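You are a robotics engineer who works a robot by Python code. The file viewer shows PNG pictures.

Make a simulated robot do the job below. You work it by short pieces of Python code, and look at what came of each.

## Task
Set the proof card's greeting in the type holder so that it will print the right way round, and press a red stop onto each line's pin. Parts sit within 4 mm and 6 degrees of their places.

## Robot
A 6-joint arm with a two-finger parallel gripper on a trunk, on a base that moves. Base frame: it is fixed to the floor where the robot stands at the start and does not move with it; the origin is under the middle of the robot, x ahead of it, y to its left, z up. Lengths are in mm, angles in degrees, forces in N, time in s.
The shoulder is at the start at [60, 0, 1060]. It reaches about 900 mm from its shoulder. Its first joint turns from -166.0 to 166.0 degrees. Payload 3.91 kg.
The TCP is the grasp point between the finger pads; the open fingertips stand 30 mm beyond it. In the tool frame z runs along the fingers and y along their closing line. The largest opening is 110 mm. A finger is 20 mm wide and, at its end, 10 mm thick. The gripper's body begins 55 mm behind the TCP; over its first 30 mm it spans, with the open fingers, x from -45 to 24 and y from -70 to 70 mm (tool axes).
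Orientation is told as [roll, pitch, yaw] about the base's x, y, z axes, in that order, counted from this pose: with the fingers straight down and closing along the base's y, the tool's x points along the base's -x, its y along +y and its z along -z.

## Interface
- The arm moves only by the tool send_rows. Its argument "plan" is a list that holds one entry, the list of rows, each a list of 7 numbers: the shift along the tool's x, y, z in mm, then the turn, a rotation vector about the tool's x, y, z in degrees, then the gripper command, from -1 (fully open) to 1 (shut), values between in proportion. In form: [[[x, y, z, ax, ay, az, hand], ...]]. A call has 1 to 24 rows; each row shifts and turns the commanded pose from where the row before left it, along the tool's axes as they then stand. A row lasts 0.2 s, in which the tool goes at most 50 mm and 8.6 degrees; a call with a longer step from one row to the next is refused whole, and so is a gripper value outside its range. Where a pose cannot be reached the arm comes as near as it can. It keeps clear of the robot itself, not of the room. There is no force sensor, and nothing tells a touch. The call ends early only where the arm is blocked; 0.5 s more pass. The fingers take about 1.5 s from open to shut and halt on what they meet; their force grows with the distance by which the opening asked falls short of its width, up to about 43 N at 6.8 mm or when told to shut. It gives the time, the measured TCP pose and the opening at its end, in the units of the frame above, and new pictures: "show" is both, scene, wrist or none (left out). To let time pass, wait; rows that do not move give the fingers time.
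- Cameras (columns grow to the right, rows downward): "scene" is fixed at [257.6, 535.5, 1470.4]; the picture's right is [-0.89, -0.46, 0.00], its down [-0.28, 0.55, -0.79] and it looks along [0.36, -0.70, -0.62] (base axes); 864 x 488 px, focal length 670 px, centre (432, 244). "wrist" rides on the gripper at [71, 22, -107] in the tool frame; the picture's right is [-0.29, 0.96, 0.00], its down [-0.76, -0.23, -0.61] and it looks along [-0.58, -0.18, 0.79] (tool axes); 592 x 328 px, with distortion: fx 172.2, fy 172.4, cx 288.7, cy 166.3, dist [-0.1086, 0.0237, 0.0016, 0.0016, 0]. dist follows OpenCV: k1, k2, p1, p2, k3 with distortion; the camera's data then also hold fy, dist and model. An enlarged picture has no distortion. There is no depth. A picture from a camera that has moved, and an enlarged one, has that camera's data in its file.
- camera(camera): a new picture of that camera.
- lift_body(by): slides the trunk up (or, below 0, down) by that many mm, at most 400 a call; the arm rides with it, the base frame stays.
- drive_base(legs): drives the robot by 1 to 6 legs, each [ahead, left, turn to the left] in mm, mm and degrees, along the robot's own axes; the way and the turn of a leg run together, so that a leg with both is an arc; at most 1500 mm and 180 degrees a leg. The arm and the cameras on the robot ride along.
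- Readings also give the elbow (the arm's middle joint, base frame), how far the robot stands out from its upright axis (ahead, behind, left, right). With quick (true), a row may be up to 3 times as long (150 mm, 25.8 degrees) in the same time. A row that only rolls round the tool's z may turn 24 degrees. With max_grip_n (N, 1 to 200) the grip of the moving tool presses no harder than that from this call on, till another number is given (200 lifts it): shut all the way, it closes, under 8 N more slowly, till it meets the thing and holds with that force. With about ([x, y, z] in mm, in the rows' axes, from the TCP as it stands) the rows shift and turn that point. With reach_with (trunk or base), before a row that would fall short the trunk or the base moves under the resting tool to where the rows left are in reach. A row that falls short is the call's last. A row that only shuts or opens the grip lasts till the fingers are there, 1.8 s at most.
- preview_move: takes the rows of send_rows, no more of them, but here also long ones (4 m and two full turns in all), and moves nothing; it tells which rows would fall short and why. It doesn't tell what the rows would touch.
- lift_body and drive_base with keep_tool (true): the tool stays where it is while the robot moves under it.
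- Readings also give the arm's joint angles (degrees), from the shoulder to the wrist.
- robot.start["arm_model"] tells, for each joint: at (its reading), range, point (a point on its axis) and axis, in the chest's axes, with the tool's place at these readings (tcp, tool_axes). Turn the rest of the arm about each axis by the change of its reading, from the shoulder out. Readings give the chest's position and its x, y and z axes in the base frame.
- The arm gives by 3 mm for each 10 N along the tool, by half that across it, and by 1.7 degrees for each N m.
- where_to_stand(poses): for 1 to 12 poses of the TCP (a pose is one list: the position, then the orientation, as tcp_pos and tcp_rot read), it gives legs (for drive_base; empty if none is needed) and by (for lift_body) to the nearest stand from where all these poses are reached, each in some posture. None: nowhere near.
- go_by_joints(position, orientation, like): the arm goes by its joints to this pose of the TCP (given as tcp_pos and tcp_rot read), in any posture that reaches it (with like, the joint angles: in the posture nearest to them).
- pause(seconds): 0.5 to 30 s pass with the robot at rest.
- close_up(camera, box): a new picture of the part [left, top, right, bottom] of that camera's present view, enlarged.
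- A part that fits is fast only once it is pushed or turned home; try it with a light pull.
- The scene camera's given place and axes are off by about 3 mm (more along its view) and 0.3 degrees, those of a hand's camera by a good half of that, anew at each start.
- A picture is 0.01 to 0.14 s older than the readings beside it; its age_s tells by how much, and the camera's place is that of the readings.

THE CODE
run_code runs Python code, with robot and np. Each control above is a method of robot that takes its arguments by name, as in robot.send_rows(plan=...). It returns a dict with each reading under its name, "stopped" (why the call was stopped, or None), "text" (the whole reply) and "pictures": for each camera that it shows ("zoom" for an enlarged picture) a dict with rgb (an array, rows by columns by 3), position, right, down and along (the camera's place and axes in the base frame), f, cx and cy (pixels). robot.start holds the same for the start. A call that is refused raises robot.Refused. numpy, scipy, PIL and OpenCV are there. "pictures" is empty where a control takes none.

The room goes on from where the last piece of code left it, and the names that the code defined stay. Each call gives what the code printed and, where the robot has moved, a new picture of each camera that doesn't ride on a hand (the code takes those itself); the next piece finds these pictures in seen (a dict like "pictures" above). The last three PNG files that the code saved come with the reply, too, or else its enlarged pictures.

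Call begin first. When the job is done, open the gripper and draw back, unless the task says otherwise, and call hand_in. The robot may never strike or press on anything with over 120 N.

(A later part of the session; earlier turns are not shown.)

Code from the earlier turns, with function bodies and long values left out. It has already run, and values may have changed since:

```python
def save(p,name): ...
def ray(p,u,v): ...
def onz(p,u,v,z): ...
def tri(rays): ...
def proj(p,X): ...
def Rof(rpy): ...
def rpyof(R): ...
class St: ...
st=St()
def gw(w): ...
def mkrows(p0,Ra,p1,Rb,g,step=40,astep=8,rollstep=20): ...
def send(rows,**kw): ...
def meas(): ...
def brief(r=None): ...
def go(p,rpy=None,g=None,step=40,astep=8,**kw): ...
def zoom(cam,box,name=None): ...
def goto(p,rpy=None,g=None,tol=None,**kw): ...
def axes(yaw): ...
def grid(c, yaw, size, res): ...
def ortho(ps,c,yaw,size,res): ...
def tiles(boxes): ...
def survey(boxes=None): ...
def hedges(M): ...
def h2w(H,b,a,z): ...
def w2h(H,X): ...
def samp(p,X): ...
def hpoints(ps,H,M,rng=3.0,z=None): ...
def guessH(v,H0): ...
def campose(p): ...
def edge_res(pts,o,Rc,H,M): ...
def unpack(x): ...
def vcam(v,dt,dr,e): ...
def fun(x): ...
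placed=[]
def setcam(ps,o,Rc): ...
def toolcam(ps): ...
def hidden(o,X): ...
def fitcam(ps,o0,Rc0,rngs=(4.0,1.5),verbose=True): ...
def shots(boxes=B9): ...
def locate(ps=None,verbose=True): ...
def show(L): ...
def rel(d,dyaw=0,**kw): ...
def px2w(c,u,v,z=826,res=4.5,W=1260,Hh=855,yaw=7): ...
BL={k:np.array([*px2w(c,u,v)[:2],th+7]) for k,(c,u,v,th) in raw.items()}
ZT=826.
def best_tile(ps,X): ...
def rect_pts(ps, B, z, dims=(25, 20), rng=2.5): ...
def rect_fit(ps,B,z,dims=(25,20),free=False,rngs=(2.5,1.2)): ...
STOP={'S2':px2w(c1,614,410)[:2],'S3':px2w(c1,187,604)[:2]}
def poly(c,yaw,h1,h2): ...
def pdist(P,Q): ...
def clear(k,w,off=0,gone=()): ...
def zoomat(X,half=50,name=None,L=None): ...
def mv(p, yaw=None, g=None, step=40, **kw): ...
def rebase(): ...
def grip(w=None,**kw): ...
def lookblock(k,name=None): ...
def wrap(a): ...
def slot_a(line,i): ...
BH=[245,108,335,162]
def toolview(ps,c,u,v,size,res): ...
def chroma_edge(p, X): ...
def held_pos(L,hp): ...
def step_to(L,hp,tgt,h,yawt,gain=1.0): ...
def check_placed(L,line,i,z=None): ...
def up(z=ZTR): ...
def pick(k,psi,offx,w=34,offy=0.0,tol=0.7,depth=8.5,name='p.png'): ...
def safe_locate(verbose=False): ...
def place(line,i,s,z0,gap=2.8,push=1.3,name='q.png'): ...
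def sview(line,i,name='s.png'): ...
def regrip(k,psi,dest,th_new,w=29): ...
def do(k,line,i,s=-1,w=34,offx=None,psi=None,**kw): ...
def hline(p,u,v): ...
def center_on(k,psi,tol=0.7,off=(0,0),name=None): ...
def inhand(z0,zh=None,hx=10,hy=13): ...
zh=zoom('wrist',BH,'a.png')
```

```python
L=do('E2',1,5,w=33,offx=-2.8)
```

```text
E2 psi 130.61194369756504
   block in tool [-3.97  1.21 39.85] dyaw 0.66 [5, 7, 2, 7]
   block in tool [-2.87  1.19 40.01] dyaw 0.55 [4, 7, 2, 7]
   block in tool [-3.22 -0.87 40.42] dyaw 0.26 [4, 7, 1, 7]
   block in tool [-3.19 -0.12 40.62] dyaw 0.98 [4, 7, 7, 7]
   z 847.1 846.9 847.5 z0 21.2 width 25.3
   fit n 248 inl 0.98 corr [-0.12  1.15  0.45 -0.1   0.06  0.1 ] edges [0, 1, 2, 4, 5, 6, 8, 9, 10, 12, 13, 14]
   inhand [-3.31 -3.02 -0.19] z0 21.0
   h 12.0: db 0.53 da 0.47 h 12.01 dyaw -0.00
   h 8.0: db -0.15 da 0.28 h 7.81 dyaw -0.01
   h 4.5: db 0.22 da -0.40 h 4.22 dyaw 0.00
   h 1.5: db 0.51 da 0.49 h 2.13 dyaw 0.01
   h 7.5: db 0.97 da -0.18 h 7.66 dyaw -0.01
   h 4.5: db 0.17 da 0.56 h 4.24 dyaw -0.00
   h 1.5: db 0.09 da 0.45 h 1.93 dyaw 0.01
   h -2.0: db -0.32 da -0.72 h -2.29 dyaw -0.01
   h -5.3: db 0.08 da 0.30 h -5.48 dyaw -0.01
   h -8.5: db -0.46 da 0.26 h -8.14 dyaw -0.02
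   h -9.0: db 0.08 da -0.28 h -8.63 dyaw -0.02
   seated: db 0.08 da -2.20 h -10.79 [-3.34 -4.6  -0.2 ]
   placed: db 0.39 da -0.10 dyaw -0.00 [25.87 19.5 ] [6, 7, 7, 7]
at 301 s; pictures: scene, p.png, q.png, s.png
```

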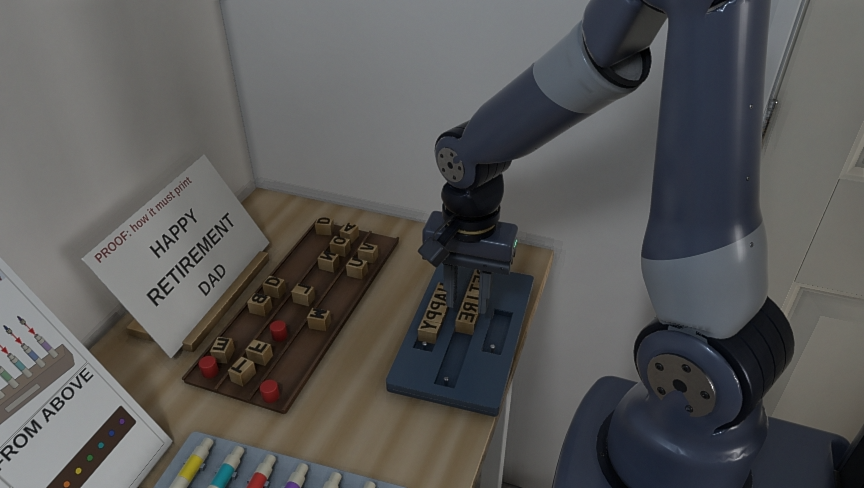

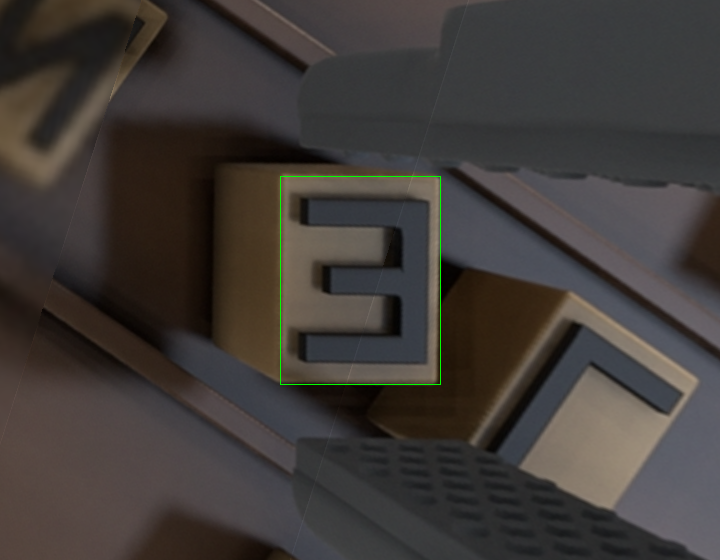

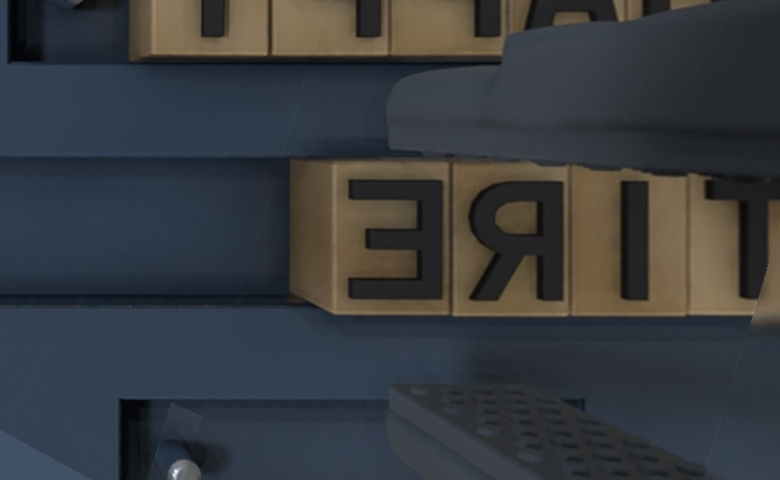

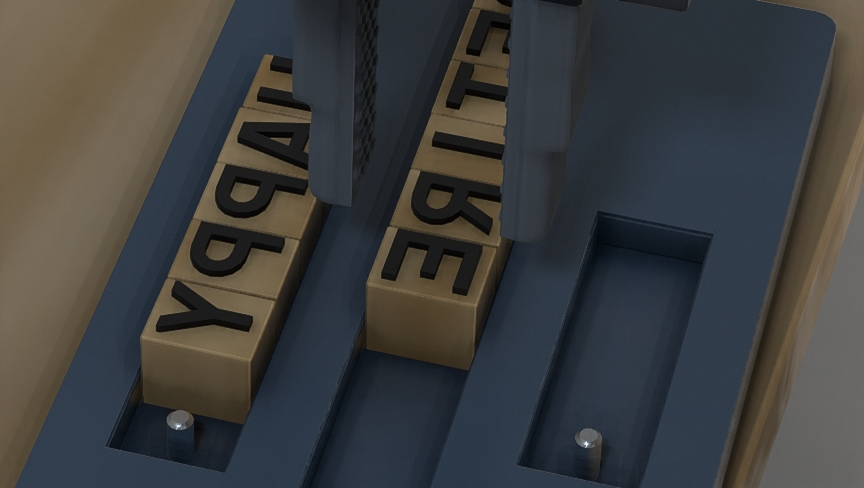

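```python
assert len(placed)==11
L=do('M',1,6)
```

```text
M psi 103.20532582724545
   block in tool [-1.36  3.77 41.83] dyaw 0.41 [3, 7, 4, 7]
   block in tool [-2.2  -1.17 41.66] dyaw 0.45 [7, 7, 3, 7]
   block in tool [-2.33 -0.53 41.21] dyaw 0.50 [7, 7, 3, 7]
   z 846.4 846.3 846.7 z0 20.5 width 25.4
   fit n 255 inl 0.99 corr [ 0.54  1.18  0.25 -0.09  0.05  0.08] edges [0, 1, 2, 4, 5, 6, 8, 9, 10, 12, 13, 14]
   inhand [-2.53 -2.19 -0.17] z0 20.6
   h 12.0: db -0.22 da 0.63 h 12.40 dyaw 0.12
   h 8.0: db -0.56 da -0.35 h 7.42 dyaw 0.12
   h 4.5: db -0.03 da -0.14 h 4.89 dyaw 0.14
   h 1.5: db -0.79 da -0.22 h 1.59 dyaw 0.14
   h 7.5: db -0.59 da 0.01 h 6.85 dyaw 0.14
   h 4.5: db 0.52 da -1.18 h 4.87 dyaw 0.14
   h 1.5: db 0.09 da -0.12 h 1.24 dyaw 0.16
   h -2.0: db 0.30 da -0.06 h -1.32 dyaw 0.14
   h -5.3: db -0.47 da 0.72 h -5.33 dyaw 0.14
   h -8.5: db 0.07 da -0.23 h -8.67 dyaw 0.13
   h -9.0: db -0.37 da 0.40 h -9.08 dyaw 0.15
   seated: db -0.43 da -1.55 h -10.80 [-2.54   nan -0.32]
   placed: db -0.00 da 0.34 dyaw 0.29 [25.81 19.64] [7, 7, 7, 7]
at 328 s; pictures: scene, p.png, q.png, s.png
```

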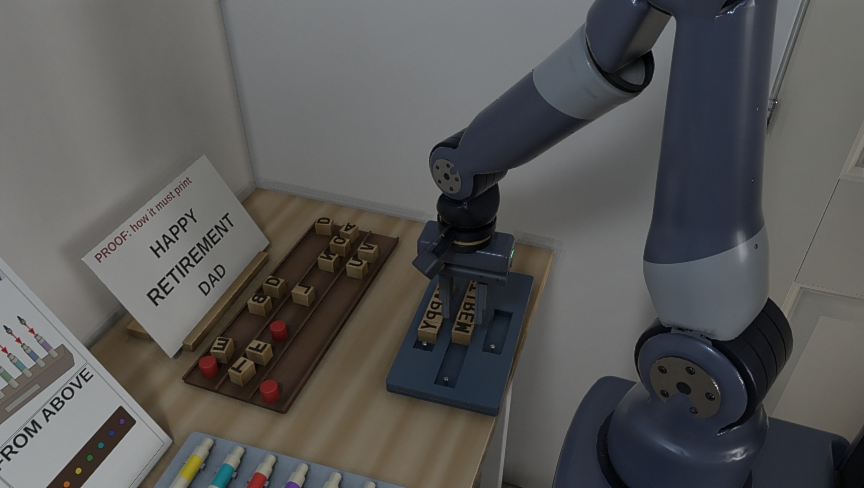

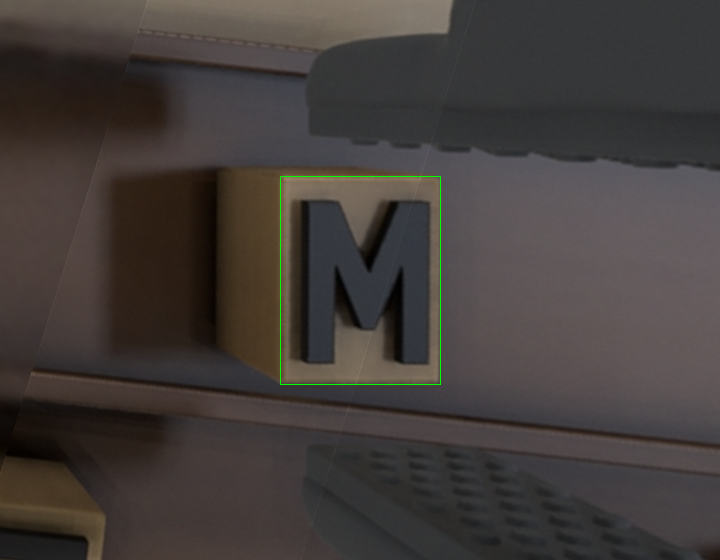

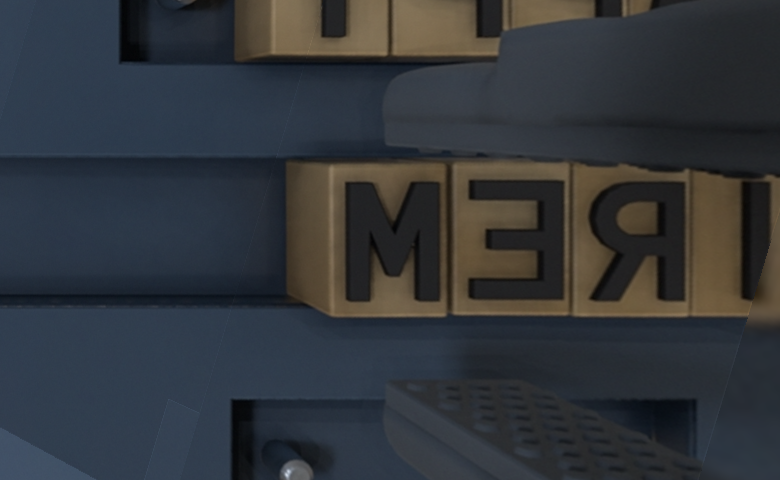

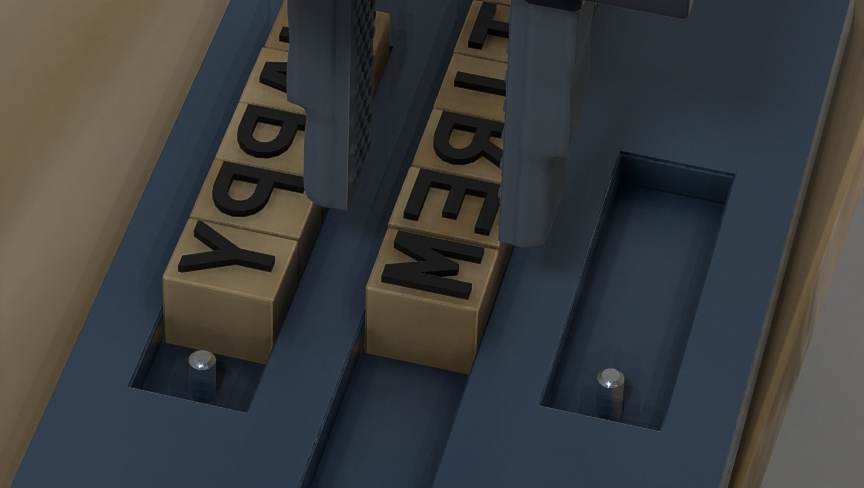

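```python
STOP['S1']=np.array([778.5,147.0])
regrip('E1',BL['E1'][2]+180,(788.4,73.4),-173.0)
print(BL['E1'],clear('E1',34,2))
```

```text
block in tool [-0.52  4.17 41.06] dyaw 0.13 [4, 7, 7, 2]
   block in tool [-0.01  0.02 41.28] dyaw 0.34 [3, 7, 7, 7]
   z 846.4 847.5 846.1 z0 20.7 width 19.1
   over [ 3.  -1.4  0. ]
t 344.5 pos [792.1, 73.4, 846.1] rot [0.0, -0.2, 6.9] w 19.1 q [2.2, 55.9, 0.0, 61.0, -0.1, 62.8, -2.3]
   now [ 790.3    72.62 -172.98] [7, 7, 7, 0]
[ 790.3    72.62 -172.98] [(16.4, 'F'), (16.4, 'S2')]
at 346 s; pictures: scene, p.png, q.png, s.png
```

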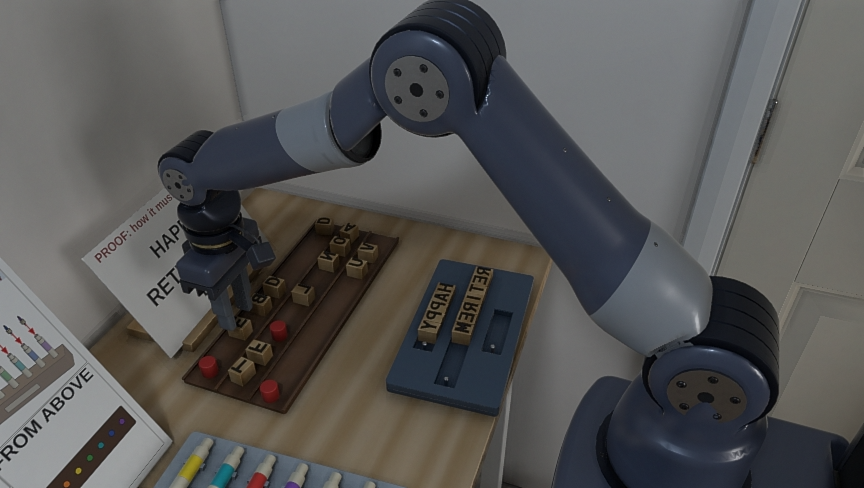

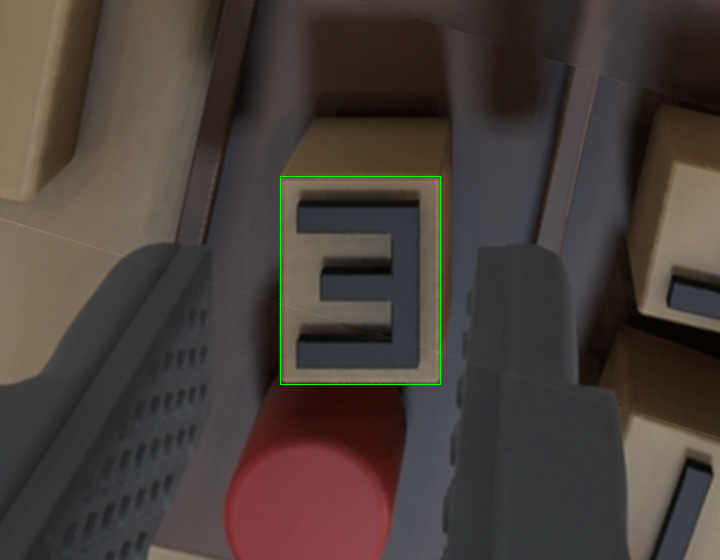

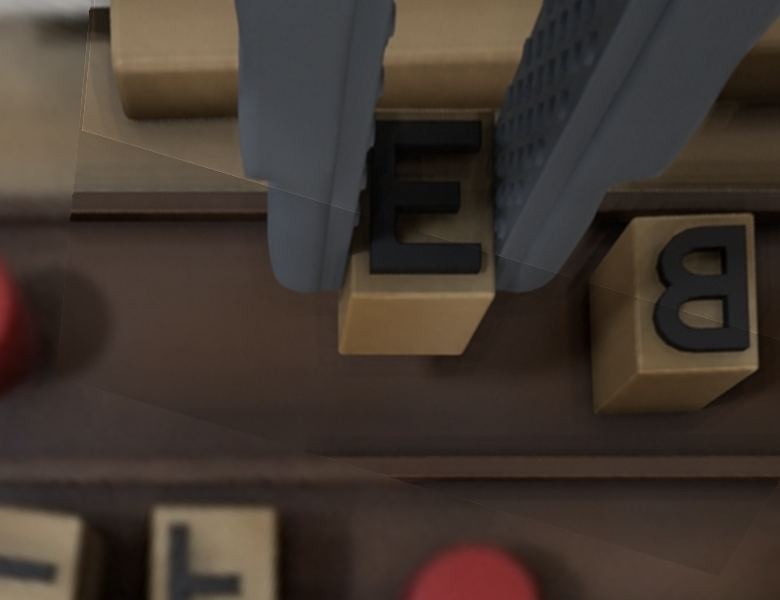

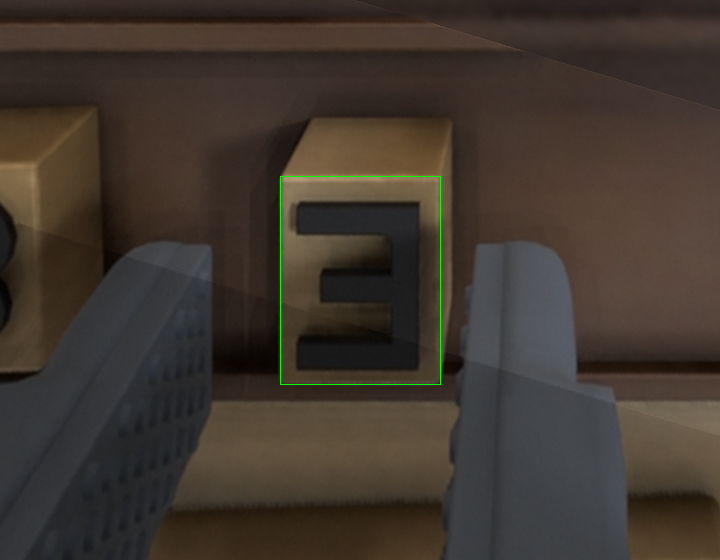

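```python
L=do('E1',1,7)
```

```text
E1 psi 97.01930866964983
   block in tool [-3.17  4.4  39.91] dyaw 0.30 [2, 7, 5, 7]
   block in tool [-3.1  -0.94 40.72] dyaw 0.49 [7, 7, 6, 7]
   block in tool [-1.4  -0.13 40.23] dyaw 0.43 [7, 7, 6, 7]
   z 848.6 848.1 849.1 z0 22.6 width 25.2
   fit n 228 inl 0.97 corr [ 0.23 -1.13  0.23 -0.09  0.04  0.16] edges [0, 1, 2, 4, 5, 6, 8, 9, 10, 12, 13, 14]
   inhand [-0.7  -0.15  0.07] z0 21.7
   h 12.0: db -0.31 da -0.09 h 12.35 dyaw -0.14
   h 8.0: db 0.37 da -0.07 h 7.74 dyaw -0.10
   h 4.5: db -0.21 da -0.01 h 4.58 dyaw -0.12
   h 1.5: db -0.75 da 0.14 h 1.14 dyaw -0.09
   h 7.5: db 1.09 da -0.88 h 6.79 dyaw -0.10
   h 4.5: db -0.57 da 0.57 h 4.80 dyaw -0.11
   h 1.5: db 0.14 da -0.05 h 2.27 dyaw -0.11
   h -2.0: db 0.75 da 0.19 h -1.37 dyaw -0.10
   h -5.3: db -0.20 da -0.07 h -5.22 dyaw -0.11
   h -8.5: db 0.15 da 0.15 h -8.84 dyaw -0.10
   h -9.0: db -0.18 da 0.07 h -9.04 dyaw -0.08
   seated: db -0.21 da -1.98 h -11.19 [-0.71   nan -0.38]
   placed: db -0.15 da -0.52 dyaw 0.04 [25.73 19.38] [7, 7, 7, 7]
at 370 s; pictures: scene, p.png, q.png, s.png
```

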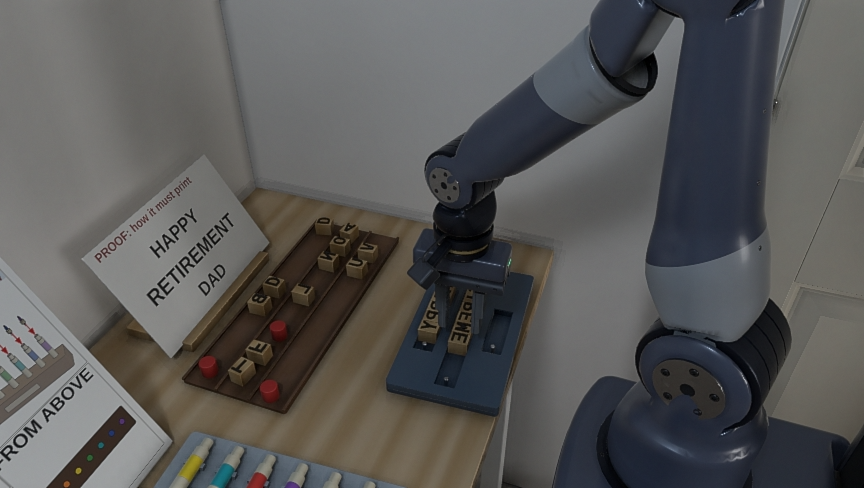

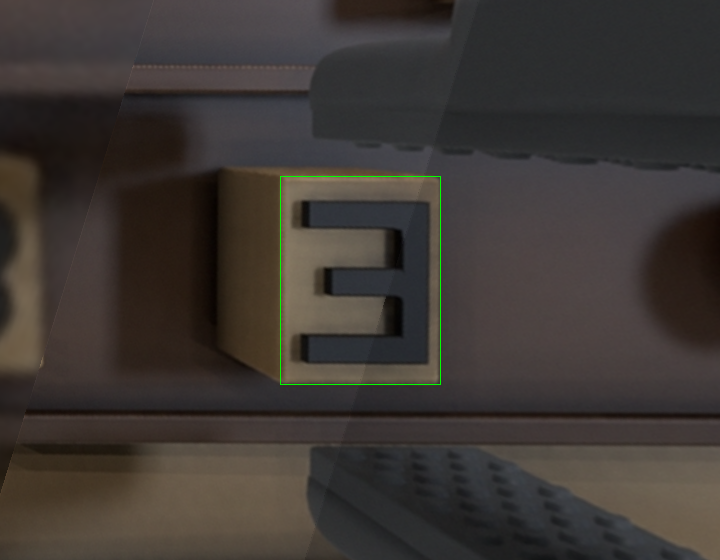

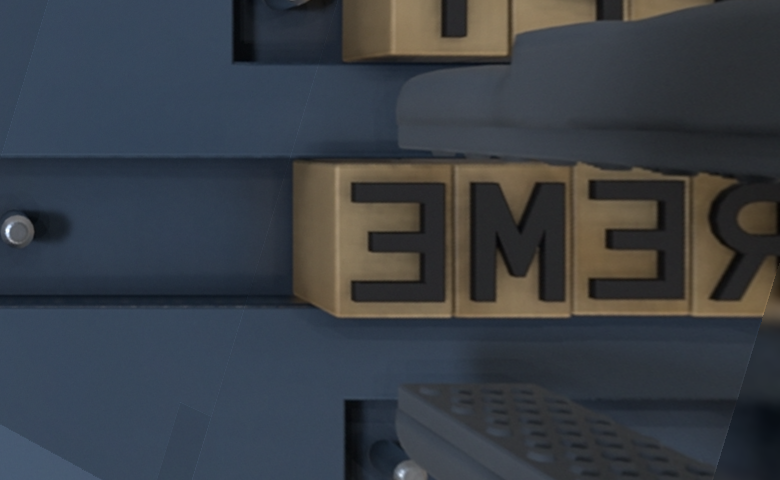

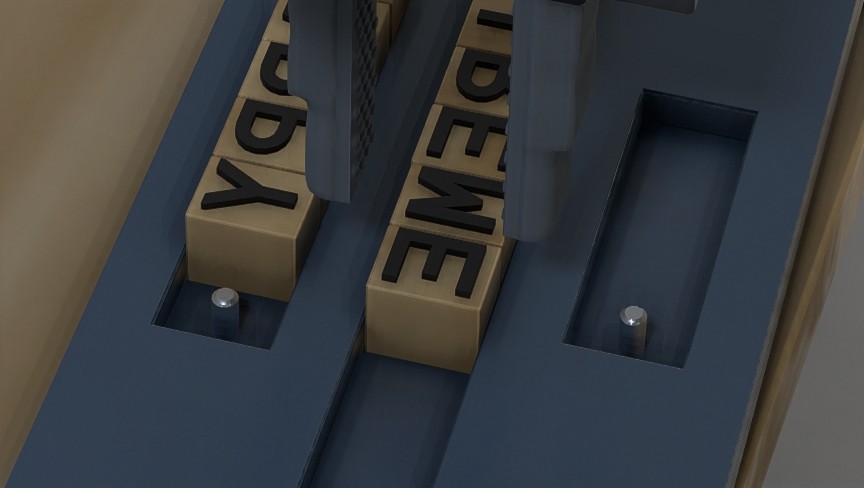

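```python
assert len(placed)==13
L=do('N',1,8)
```

```text
N psi -83.89228279262778
   block in tool [-4.36 -3.04 40.88] dyaw -0.09 [0, 7, 7, 7]
   block in tool [-1.23 -0.45 41.33] dyaw -0.06 [0, 7, 7, 7]
   block in tool [-2.31  0.5  40.79] dyaw -0.09 [0, 7, 7, 7]
   z 847.1 847.4 847.8 z0 21.4 width 25.3
   fit n 173 inl 0.98 corr [-0.51 -0.53 -0.05 -0.05  0.02  0.12] edges [0, 1, 2, 4, 5, 6, 8, 12, 13, 14]
   inhand [-1.95 -1.57 -0.22] z0 21.1
   h 12.0: db 0.99 da -0.20 h 12.52 dyaw 0.07
   h 8.0: db 0.35 da -0.39 h 7.97 dyaw 0.09
   h 4.5: db 0.43 da -0.16 h 4.71 dyaw 0.10
   h 1.5: db 0.49 da 1.03 h 1.31 dyaw 0.10
   h 7.5: db 0.07 da 0.28 h 7.76 dyaw 0.09
   h 4.5: db 0.15 da -0.31 h 4.63 dyaw 0.10
   h 1.5: db -0.74 da 0.43 h 1.15 dyaw 0.09
   h 7.5: db -0.31 da 0.86 h 7.36 dyaw 0.10
   h 4.5: db -0.22 da -1.10 h 5.10 dyaw 0.08
   h 1.5: db 0.65 da -0.80 h 1.39 dyaw 0.10
   h 7.5: db 0.27 da 0.31 h 7.57 dyaw 0.10
   h 4.5: db -0.55 da 0.35 h 4.26 dyaw 0.10
   h 1.5: db 0.32 da -0.38 h 1.14 dyaw 0.10
   h -2.0: db 0.78 da 0.00 h -1.98 dyaw 0.11
   h -5.3: db -0.68 da -0.05 h -4.65 dyaw 0.10
   h -8.5: db -0.21 da 0.13 h -8.03 dyaw 0.11
   h -9.0: db 0.15 da -0.49 h -9.40 dyaw 0.10
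   seated: db 0.11 da -2.34 h -10.56 [-1.97 -3.23 -0.24]
   placed: db 0.50 da -0.75 dyaw 0.42 [26.14 19.38] [7, 7, 7, 7]
at 394 s; pictures: scene, p.png, q.png, s.png
```

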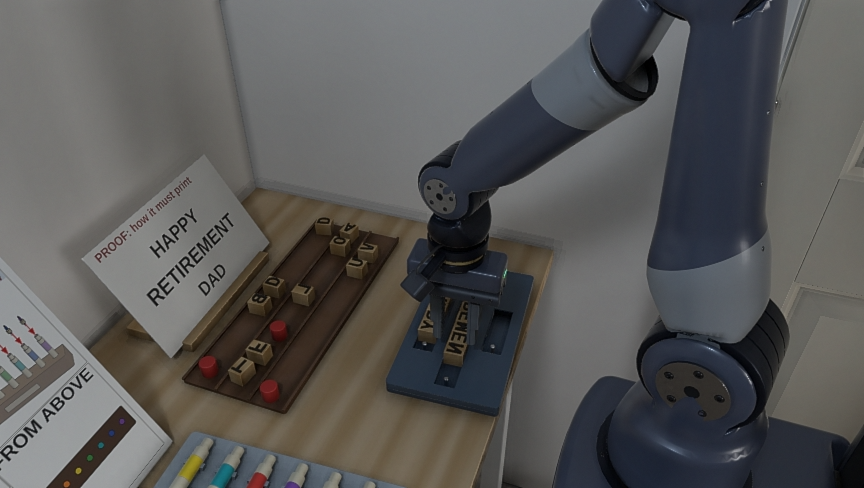

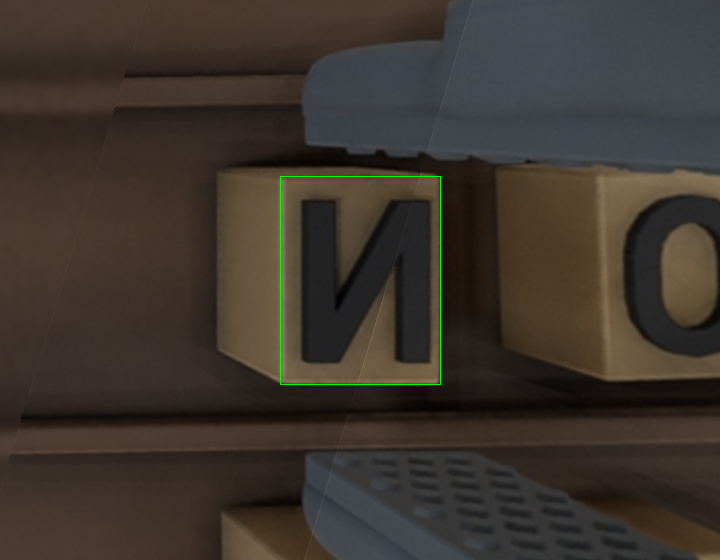

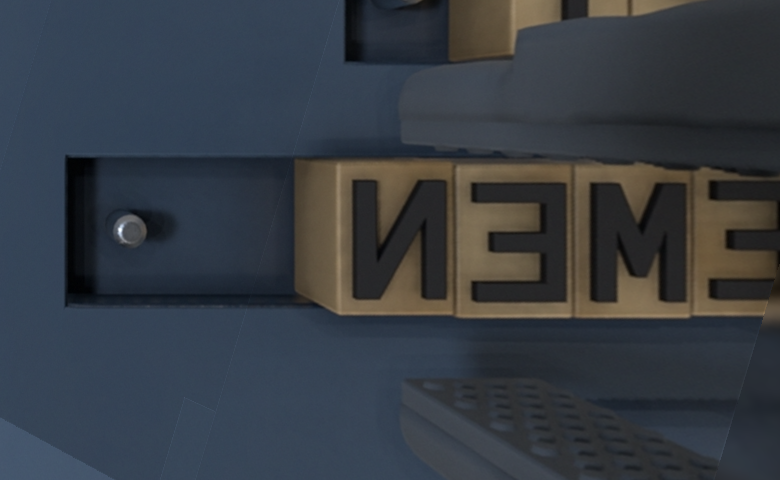

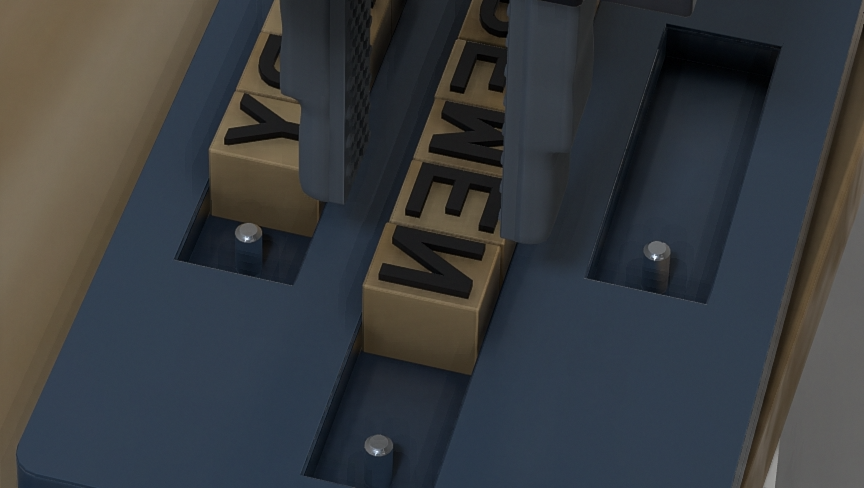

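```python
regrip('T1',BL['T1'][2],(697.5,12.0),7.0)
print(BL['T1'],clear('T1',34,2))
```

```text
block in tool [ 0.8   3.34 40.71] dyaw 0.65 [7, 7, 1, 7]
   block in tool [ 0.38 -0.14 41.44] dyaw 0.78 [7, 7, 4, 7]
   z 847.5 846.1 847.4 z0 21.0 width 19.5
   over [1.9 1.3 1.1]
t 409.4 pos [698.7, 11.4, 848.2] rot [-0.3, 0.0, 6.9] w 19.5 q [8.4, 44.1, 0.0, 84.1, -0.3, 51.6, -8.3]
   now [697.89  12.8    6.95] [7, 7, 1, 7]
[697.89  12.8    6.95] [(19.5, 'S2'), (25.0, 'L')]
at 411 s; pictures: scene, p.png, q.png, s.png
```

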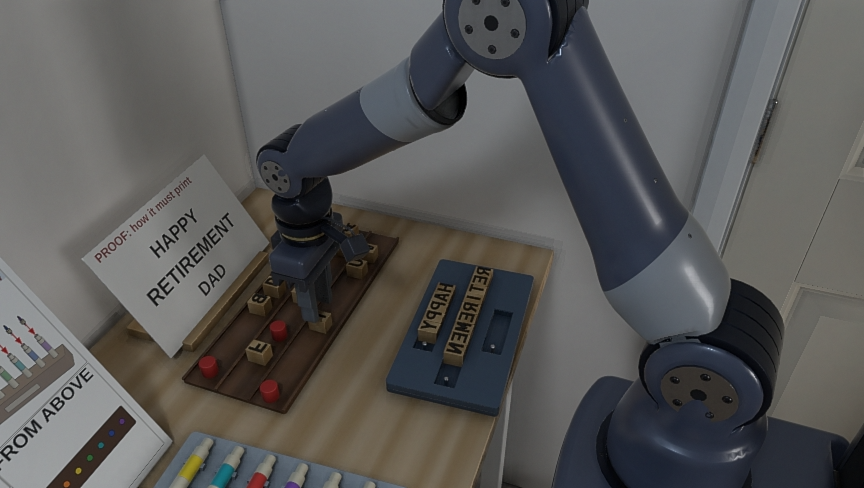

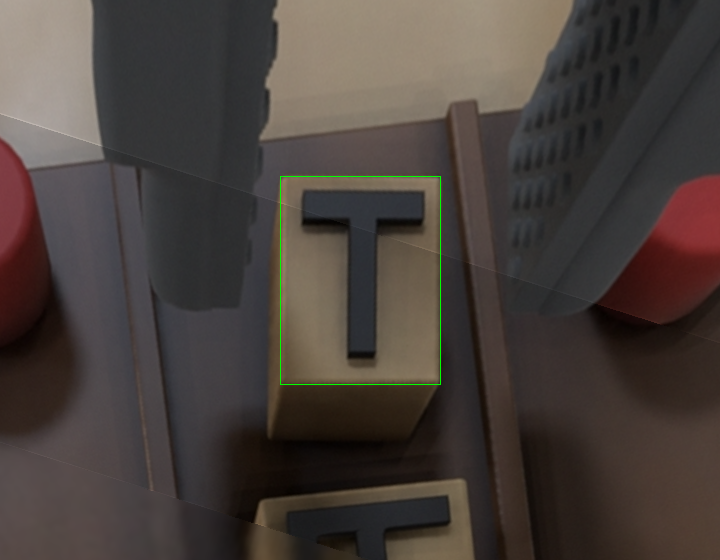

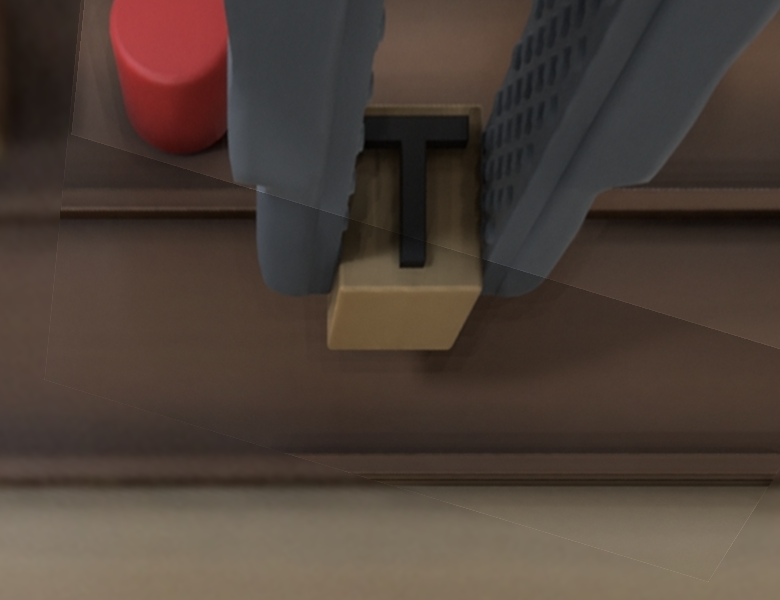

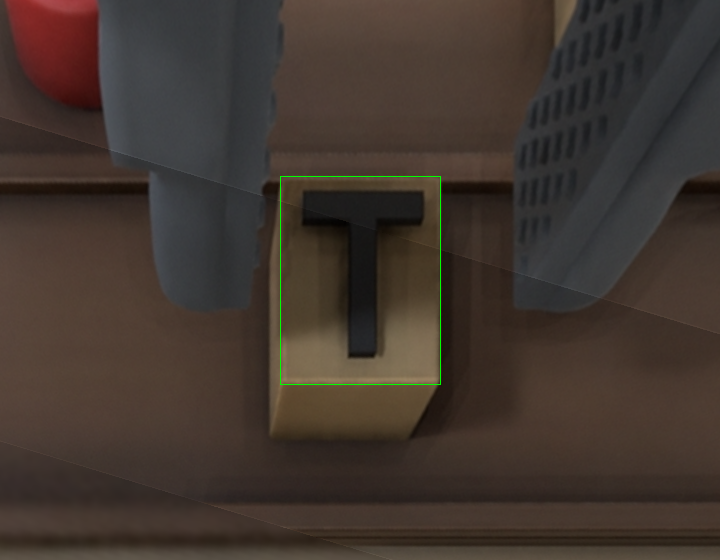

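```python
z0=pick('T1',BL['T1'][2]-90,-2.0); BL.pop('T1'); L=place(1,9,-1,z0,gap=2.4,push=2.7); sview(1,9)
```

```text
block in tool [-3.18 -2.15 39.92] dyaw 0.35 [0, 7, 7, 7]
   block in tool [-2.15  0.37 40.24] dyaw 0.38 [1, 7, 7, 7]
   z 847.9 849.2 847.8 z0 22.3 width 25.3
   fit n 143 inl 0.97 corr [ 0.19 -0.94  0.23 -0.03  0.02  0.1 ] edges [2, 4, 5, 6, 8, 12, 13, 14]
   inhand [-2.56 -2.28 -0.28] z0 21.6
   h 12.0: db 0.30 da -0.08 h 12.88 dyaw -0.02
   h 8.0: db -0.22 da 0.10 h 7.85 dyaw -0.02
   h 4.5: db 0.24 da -0.02 h 4.77 dyaw -0.05
   h 1.5: db 0.29 da 0.29 h 1.84 dyaw -0.05
   h -2.0: db -0.44 da 0.34 h -1.45 dyaw -0.04
   h -5.3: db -0.05 da 0.12 h -6.17 dyaw -0.05
   h -8.5: db -0.48 da 0.19 h -8.53 dyaw -0.08
   h -9.0: db -0.01 da 0.22 h -8.93 dyaw -0.13
   seated: db -0.02 da -2.52 h -10.83 [-2.6    nan -0.28]
   placed: db 0.46 da -0.89 dyaw 0.36 [26.22 19.47] [7, 7, 7, 7]
at 429 s; pictures: scene, p.png, q.png, s.png
```

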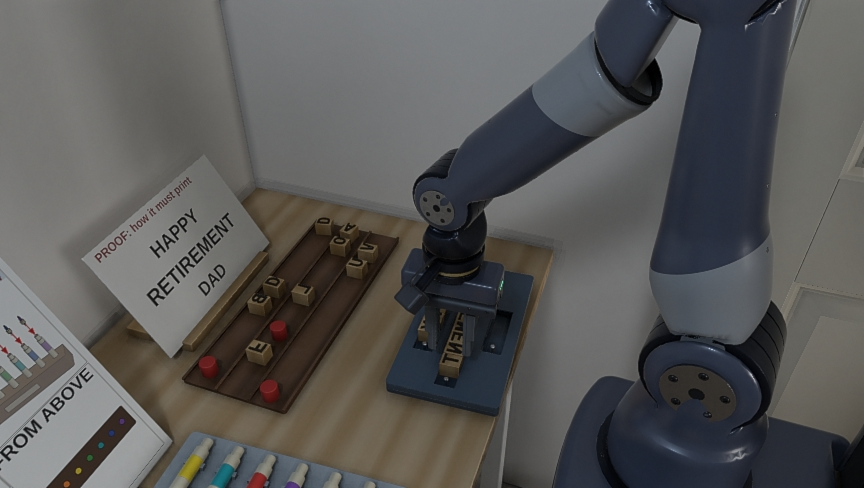

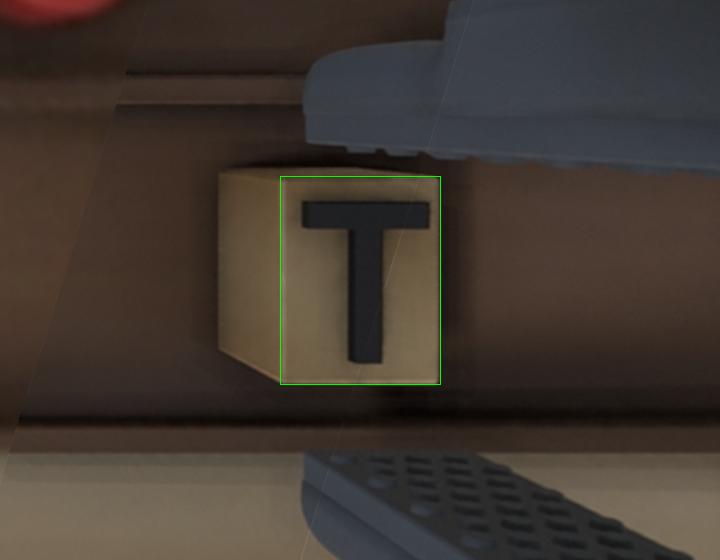

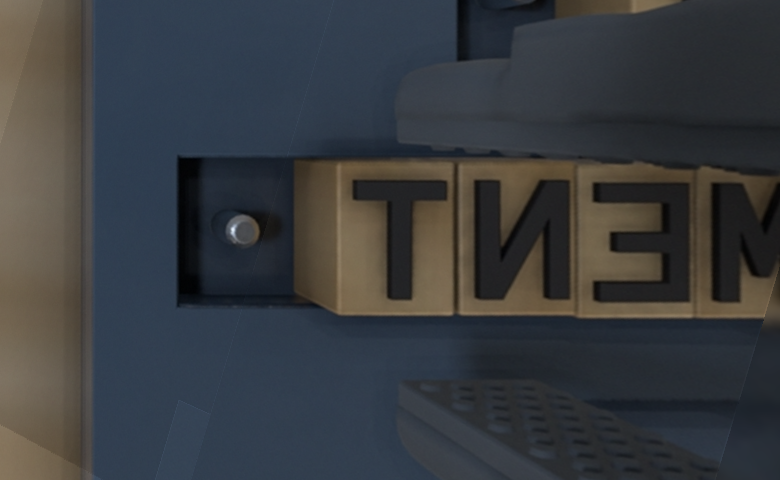

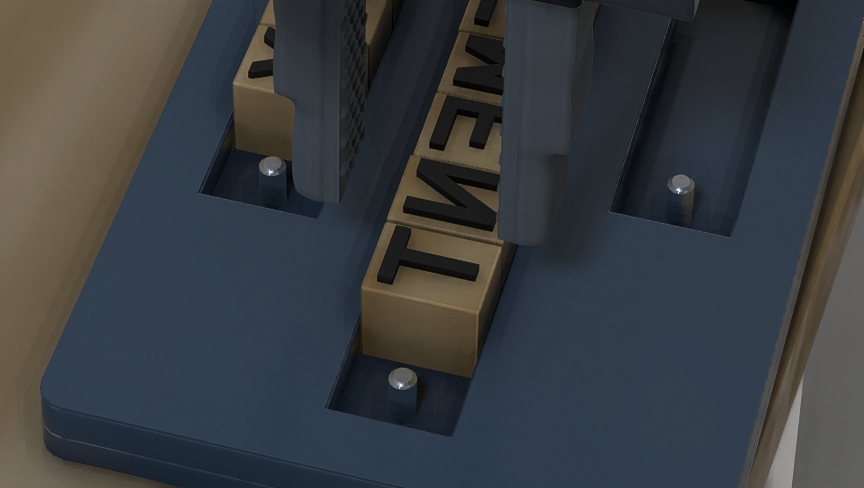

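```python
L=do('D1',2,0)
```

```text
D1 psi 96.03089897289709
   block in tool [-2.23  2.82 41.7 ] dyaw 1.03 [3, 7, 7, 7]
   block in tool [-1.66 -0.47 42.27] dyaw -0.30 [7, 7, 6, 7]
   z 847.0 848.2 847.8 z0 21.7 width 25.4
   fit n 147 inl 0.96 corr [ 1.05  0.48  0.5  -0.04  0.01  0.09] edges [1, 8, 9, 10, 12, 13]
   inhand [-3.35 -3.12 -0.3 ] z0 21.2
   h 12.0: db 0.38 da 0.14 h 12.58 dyaw -0.20
   h 8.0: db -0.01 da -0.34 h 7.75 dyaw -0.19
   h 4.5: db 0.32 da -0.30 h 5.43 dyaw -0.19
   h 1.5: db -0.07 da 0.31 h 1.81 dyaw -0.16
   h -2.0: db 0.38 da 0.34 h -2.07 dyaw -0.11
   h -5.3: db 0.59 da 0.40 h -5.19 dyaw -0.11
   h -8.5: db -0.09 da 0.10 h -8.51 dyaw -0.16
   h -9.0: db 0.01 da 0.45 h -8.82 dyaw -0.19
   seated: db 0.04 da -1.59 h -10.89 [-3.35 -3.14 -0.9 ]
   placed: db 0.72 da 0.30 dyaw 0.06 [26.14 19.74] [7, 7, 7, 7]
at 453 s; pictures: scene, p.png, q.png, s.png
```

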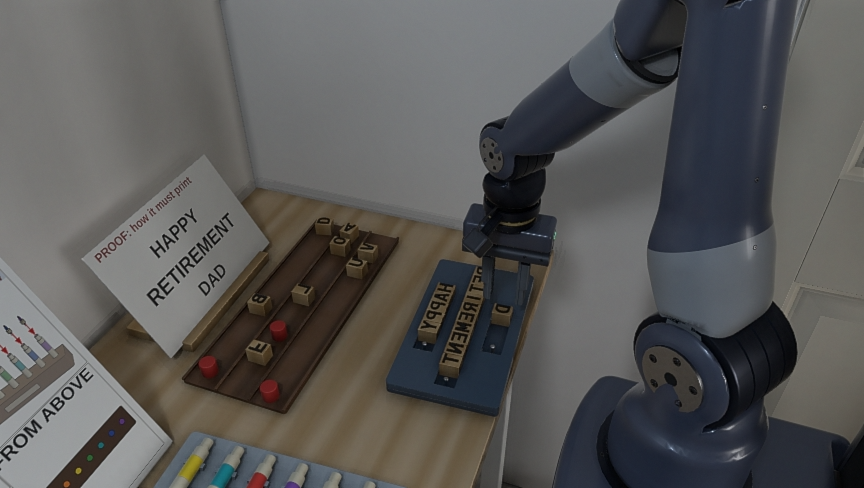

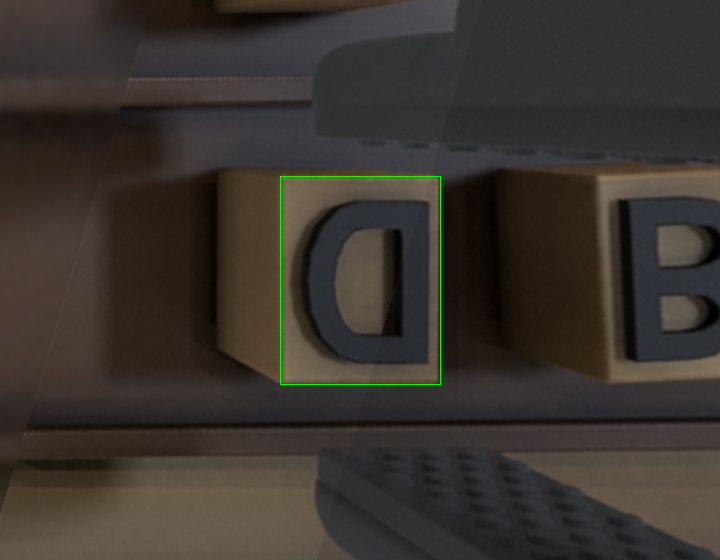

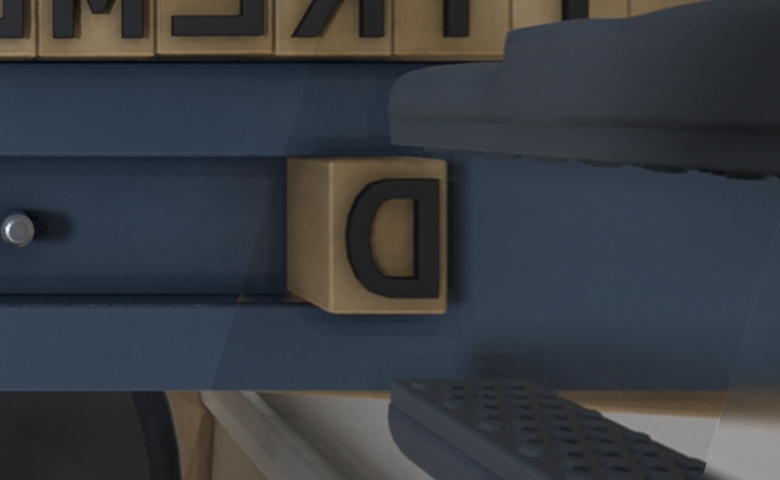

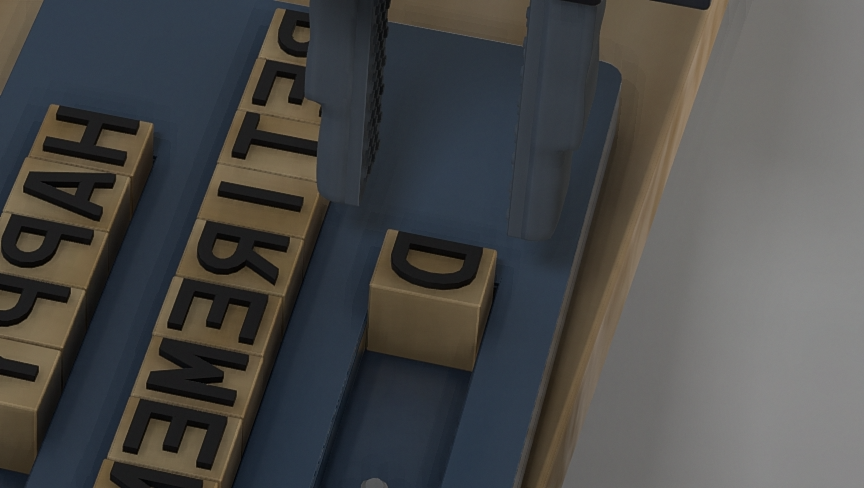

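```python
regrip('A2',BL['A2'][2]-180,(697.5,12.0),187.0)
print(BL['A2'],clear('A2',34,2))
```

```text
block in tool [-2.29 -0.64 39.24] dyaw 0.30 [7, 7, 7, 0]
   block in tool [ 0.42 -0.63 40.7 ] dyaw 0.28 [7, 7, 7, 0]
   z 847.4 846.7 847.8 z0 21.3 width 19.1
   over [ 1.4  1.8 -0.4]
t 466.8 pos [698.9, 13.9, 848.4] rot [0.0, 0.1, 6.4] w 19.1 q [8.5, 44.2, 0.0, 83.8, 0.0, 52.0, -8.0]
   now [699.81  11.68 186.89] [7, 7, 7, 0]
[699.81  11.68 186.89] [(19.3, 'L'), (23.0, 'S2')]
at 468 s; pictures: scene, p.png, q.png, s.png
```

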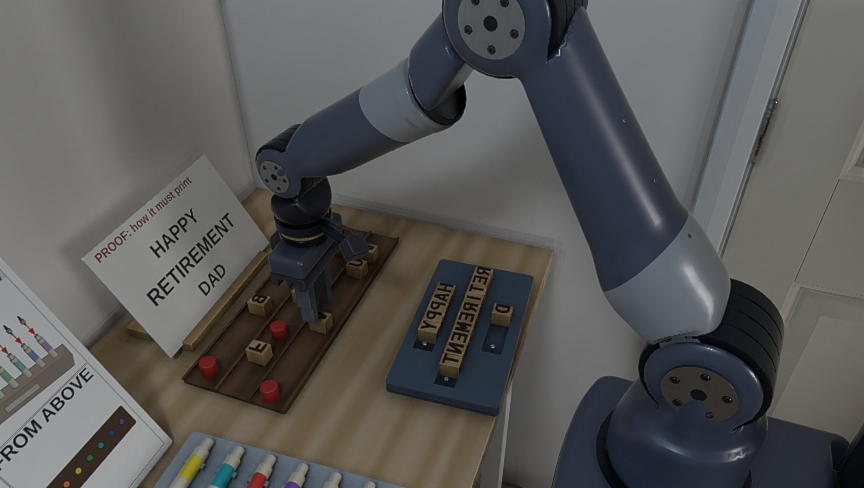

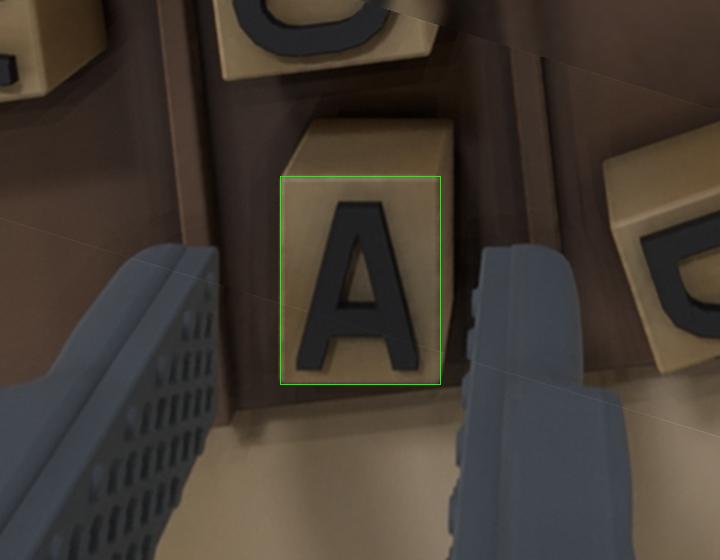

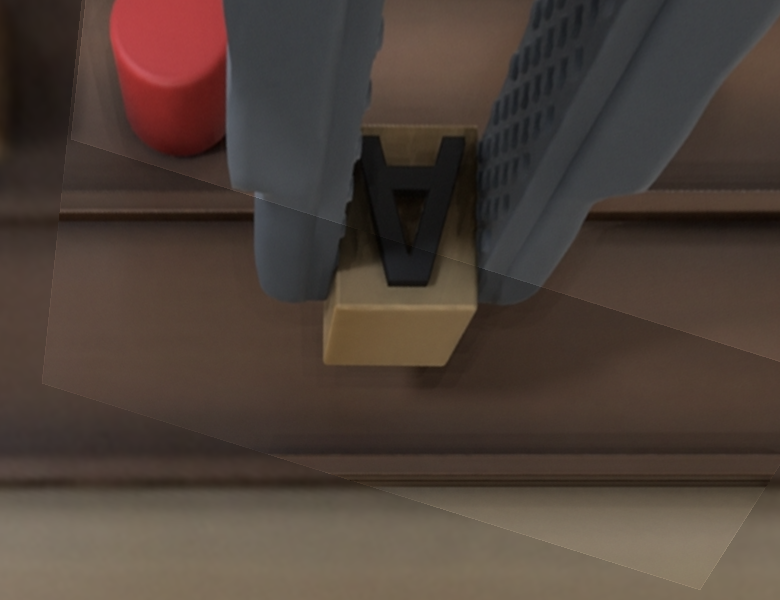

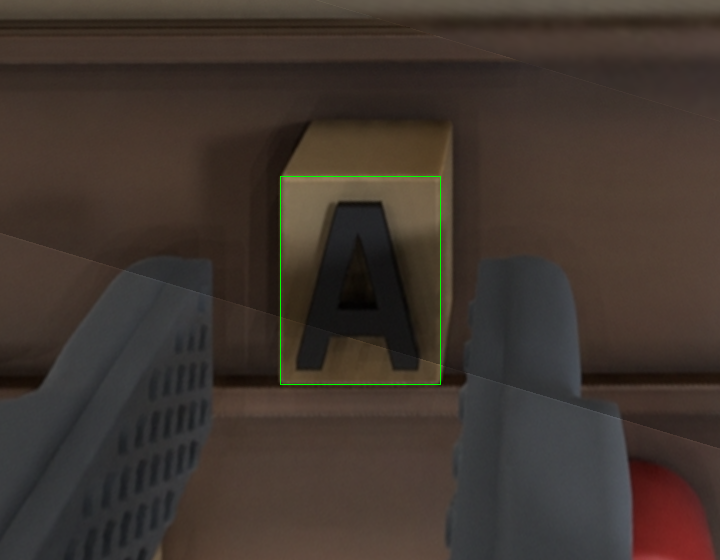

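```python
L=do('A2',2,1)
```

```text
A2 psi 96.89055560424927
   block in tool [-2.87  4.27 40.9 ] dyaw 0.47 [1, 7, 3, 7]
   block in tool [-2.72 -0.92 41.23] dyaw 0.49 [7, 7, 2, 7]
   block in tool [-2.37  0.96 41.23] dyaw 0.72 [7, 7, 3, 7]
   block in tool [-1.79 -0.72 41.45] dyaw 0.45 [7, 7, 3, 7]
   block in tool [-1.78 -0.62 41.5 ] dyaw 0.47 [7, 7, 2, 7]
   z 848.2 847.0 848.2 z0 21.8 width 25.2
   fit n 139 inl 0.96 corr [-0.2   0.62  0.24 -0.05  0.01  0.19] edges [0, 1, 2, 8, 9, 10, 12, 13]
   inhand [-1.41 -1.04 -0.1 ] z0 21.3
   h 12.0: db 0.75 da 0.45 h 11.75 dyaw -0.20
   h 8.0: db 0.06 da 0.20 h 7.95 dyaw -0.14
   h 4.5: db -0.25 da -0.09 h 4.38 dyaw -0.13
   h 1.5: db 0.18 da -0.90 h 1.36 dyaw -0.17
   h -2.0: db 0.57 da 0.14 h -1.93 dyaw -0.18
   h -5.3: db -0.11 da -0.12 h -5.43 dyaw -0.15
   h -8.5: db -0.07 da 0.13 h -8.61 dyaw -0.16
   h -9.0: db 0.28 da 0.67 h -8.83 dyaw -0.12
   seated: db 0.01 da -1.27 h -9.49 [-1.42 -2.27 -0.36]
   placed: db 0.13 da 0.77 dyaw -0.30 [25.74 19.54] [7, 7, 7, 7]
at 491 s; pictures: scene, p.png, q.png, s.png
```

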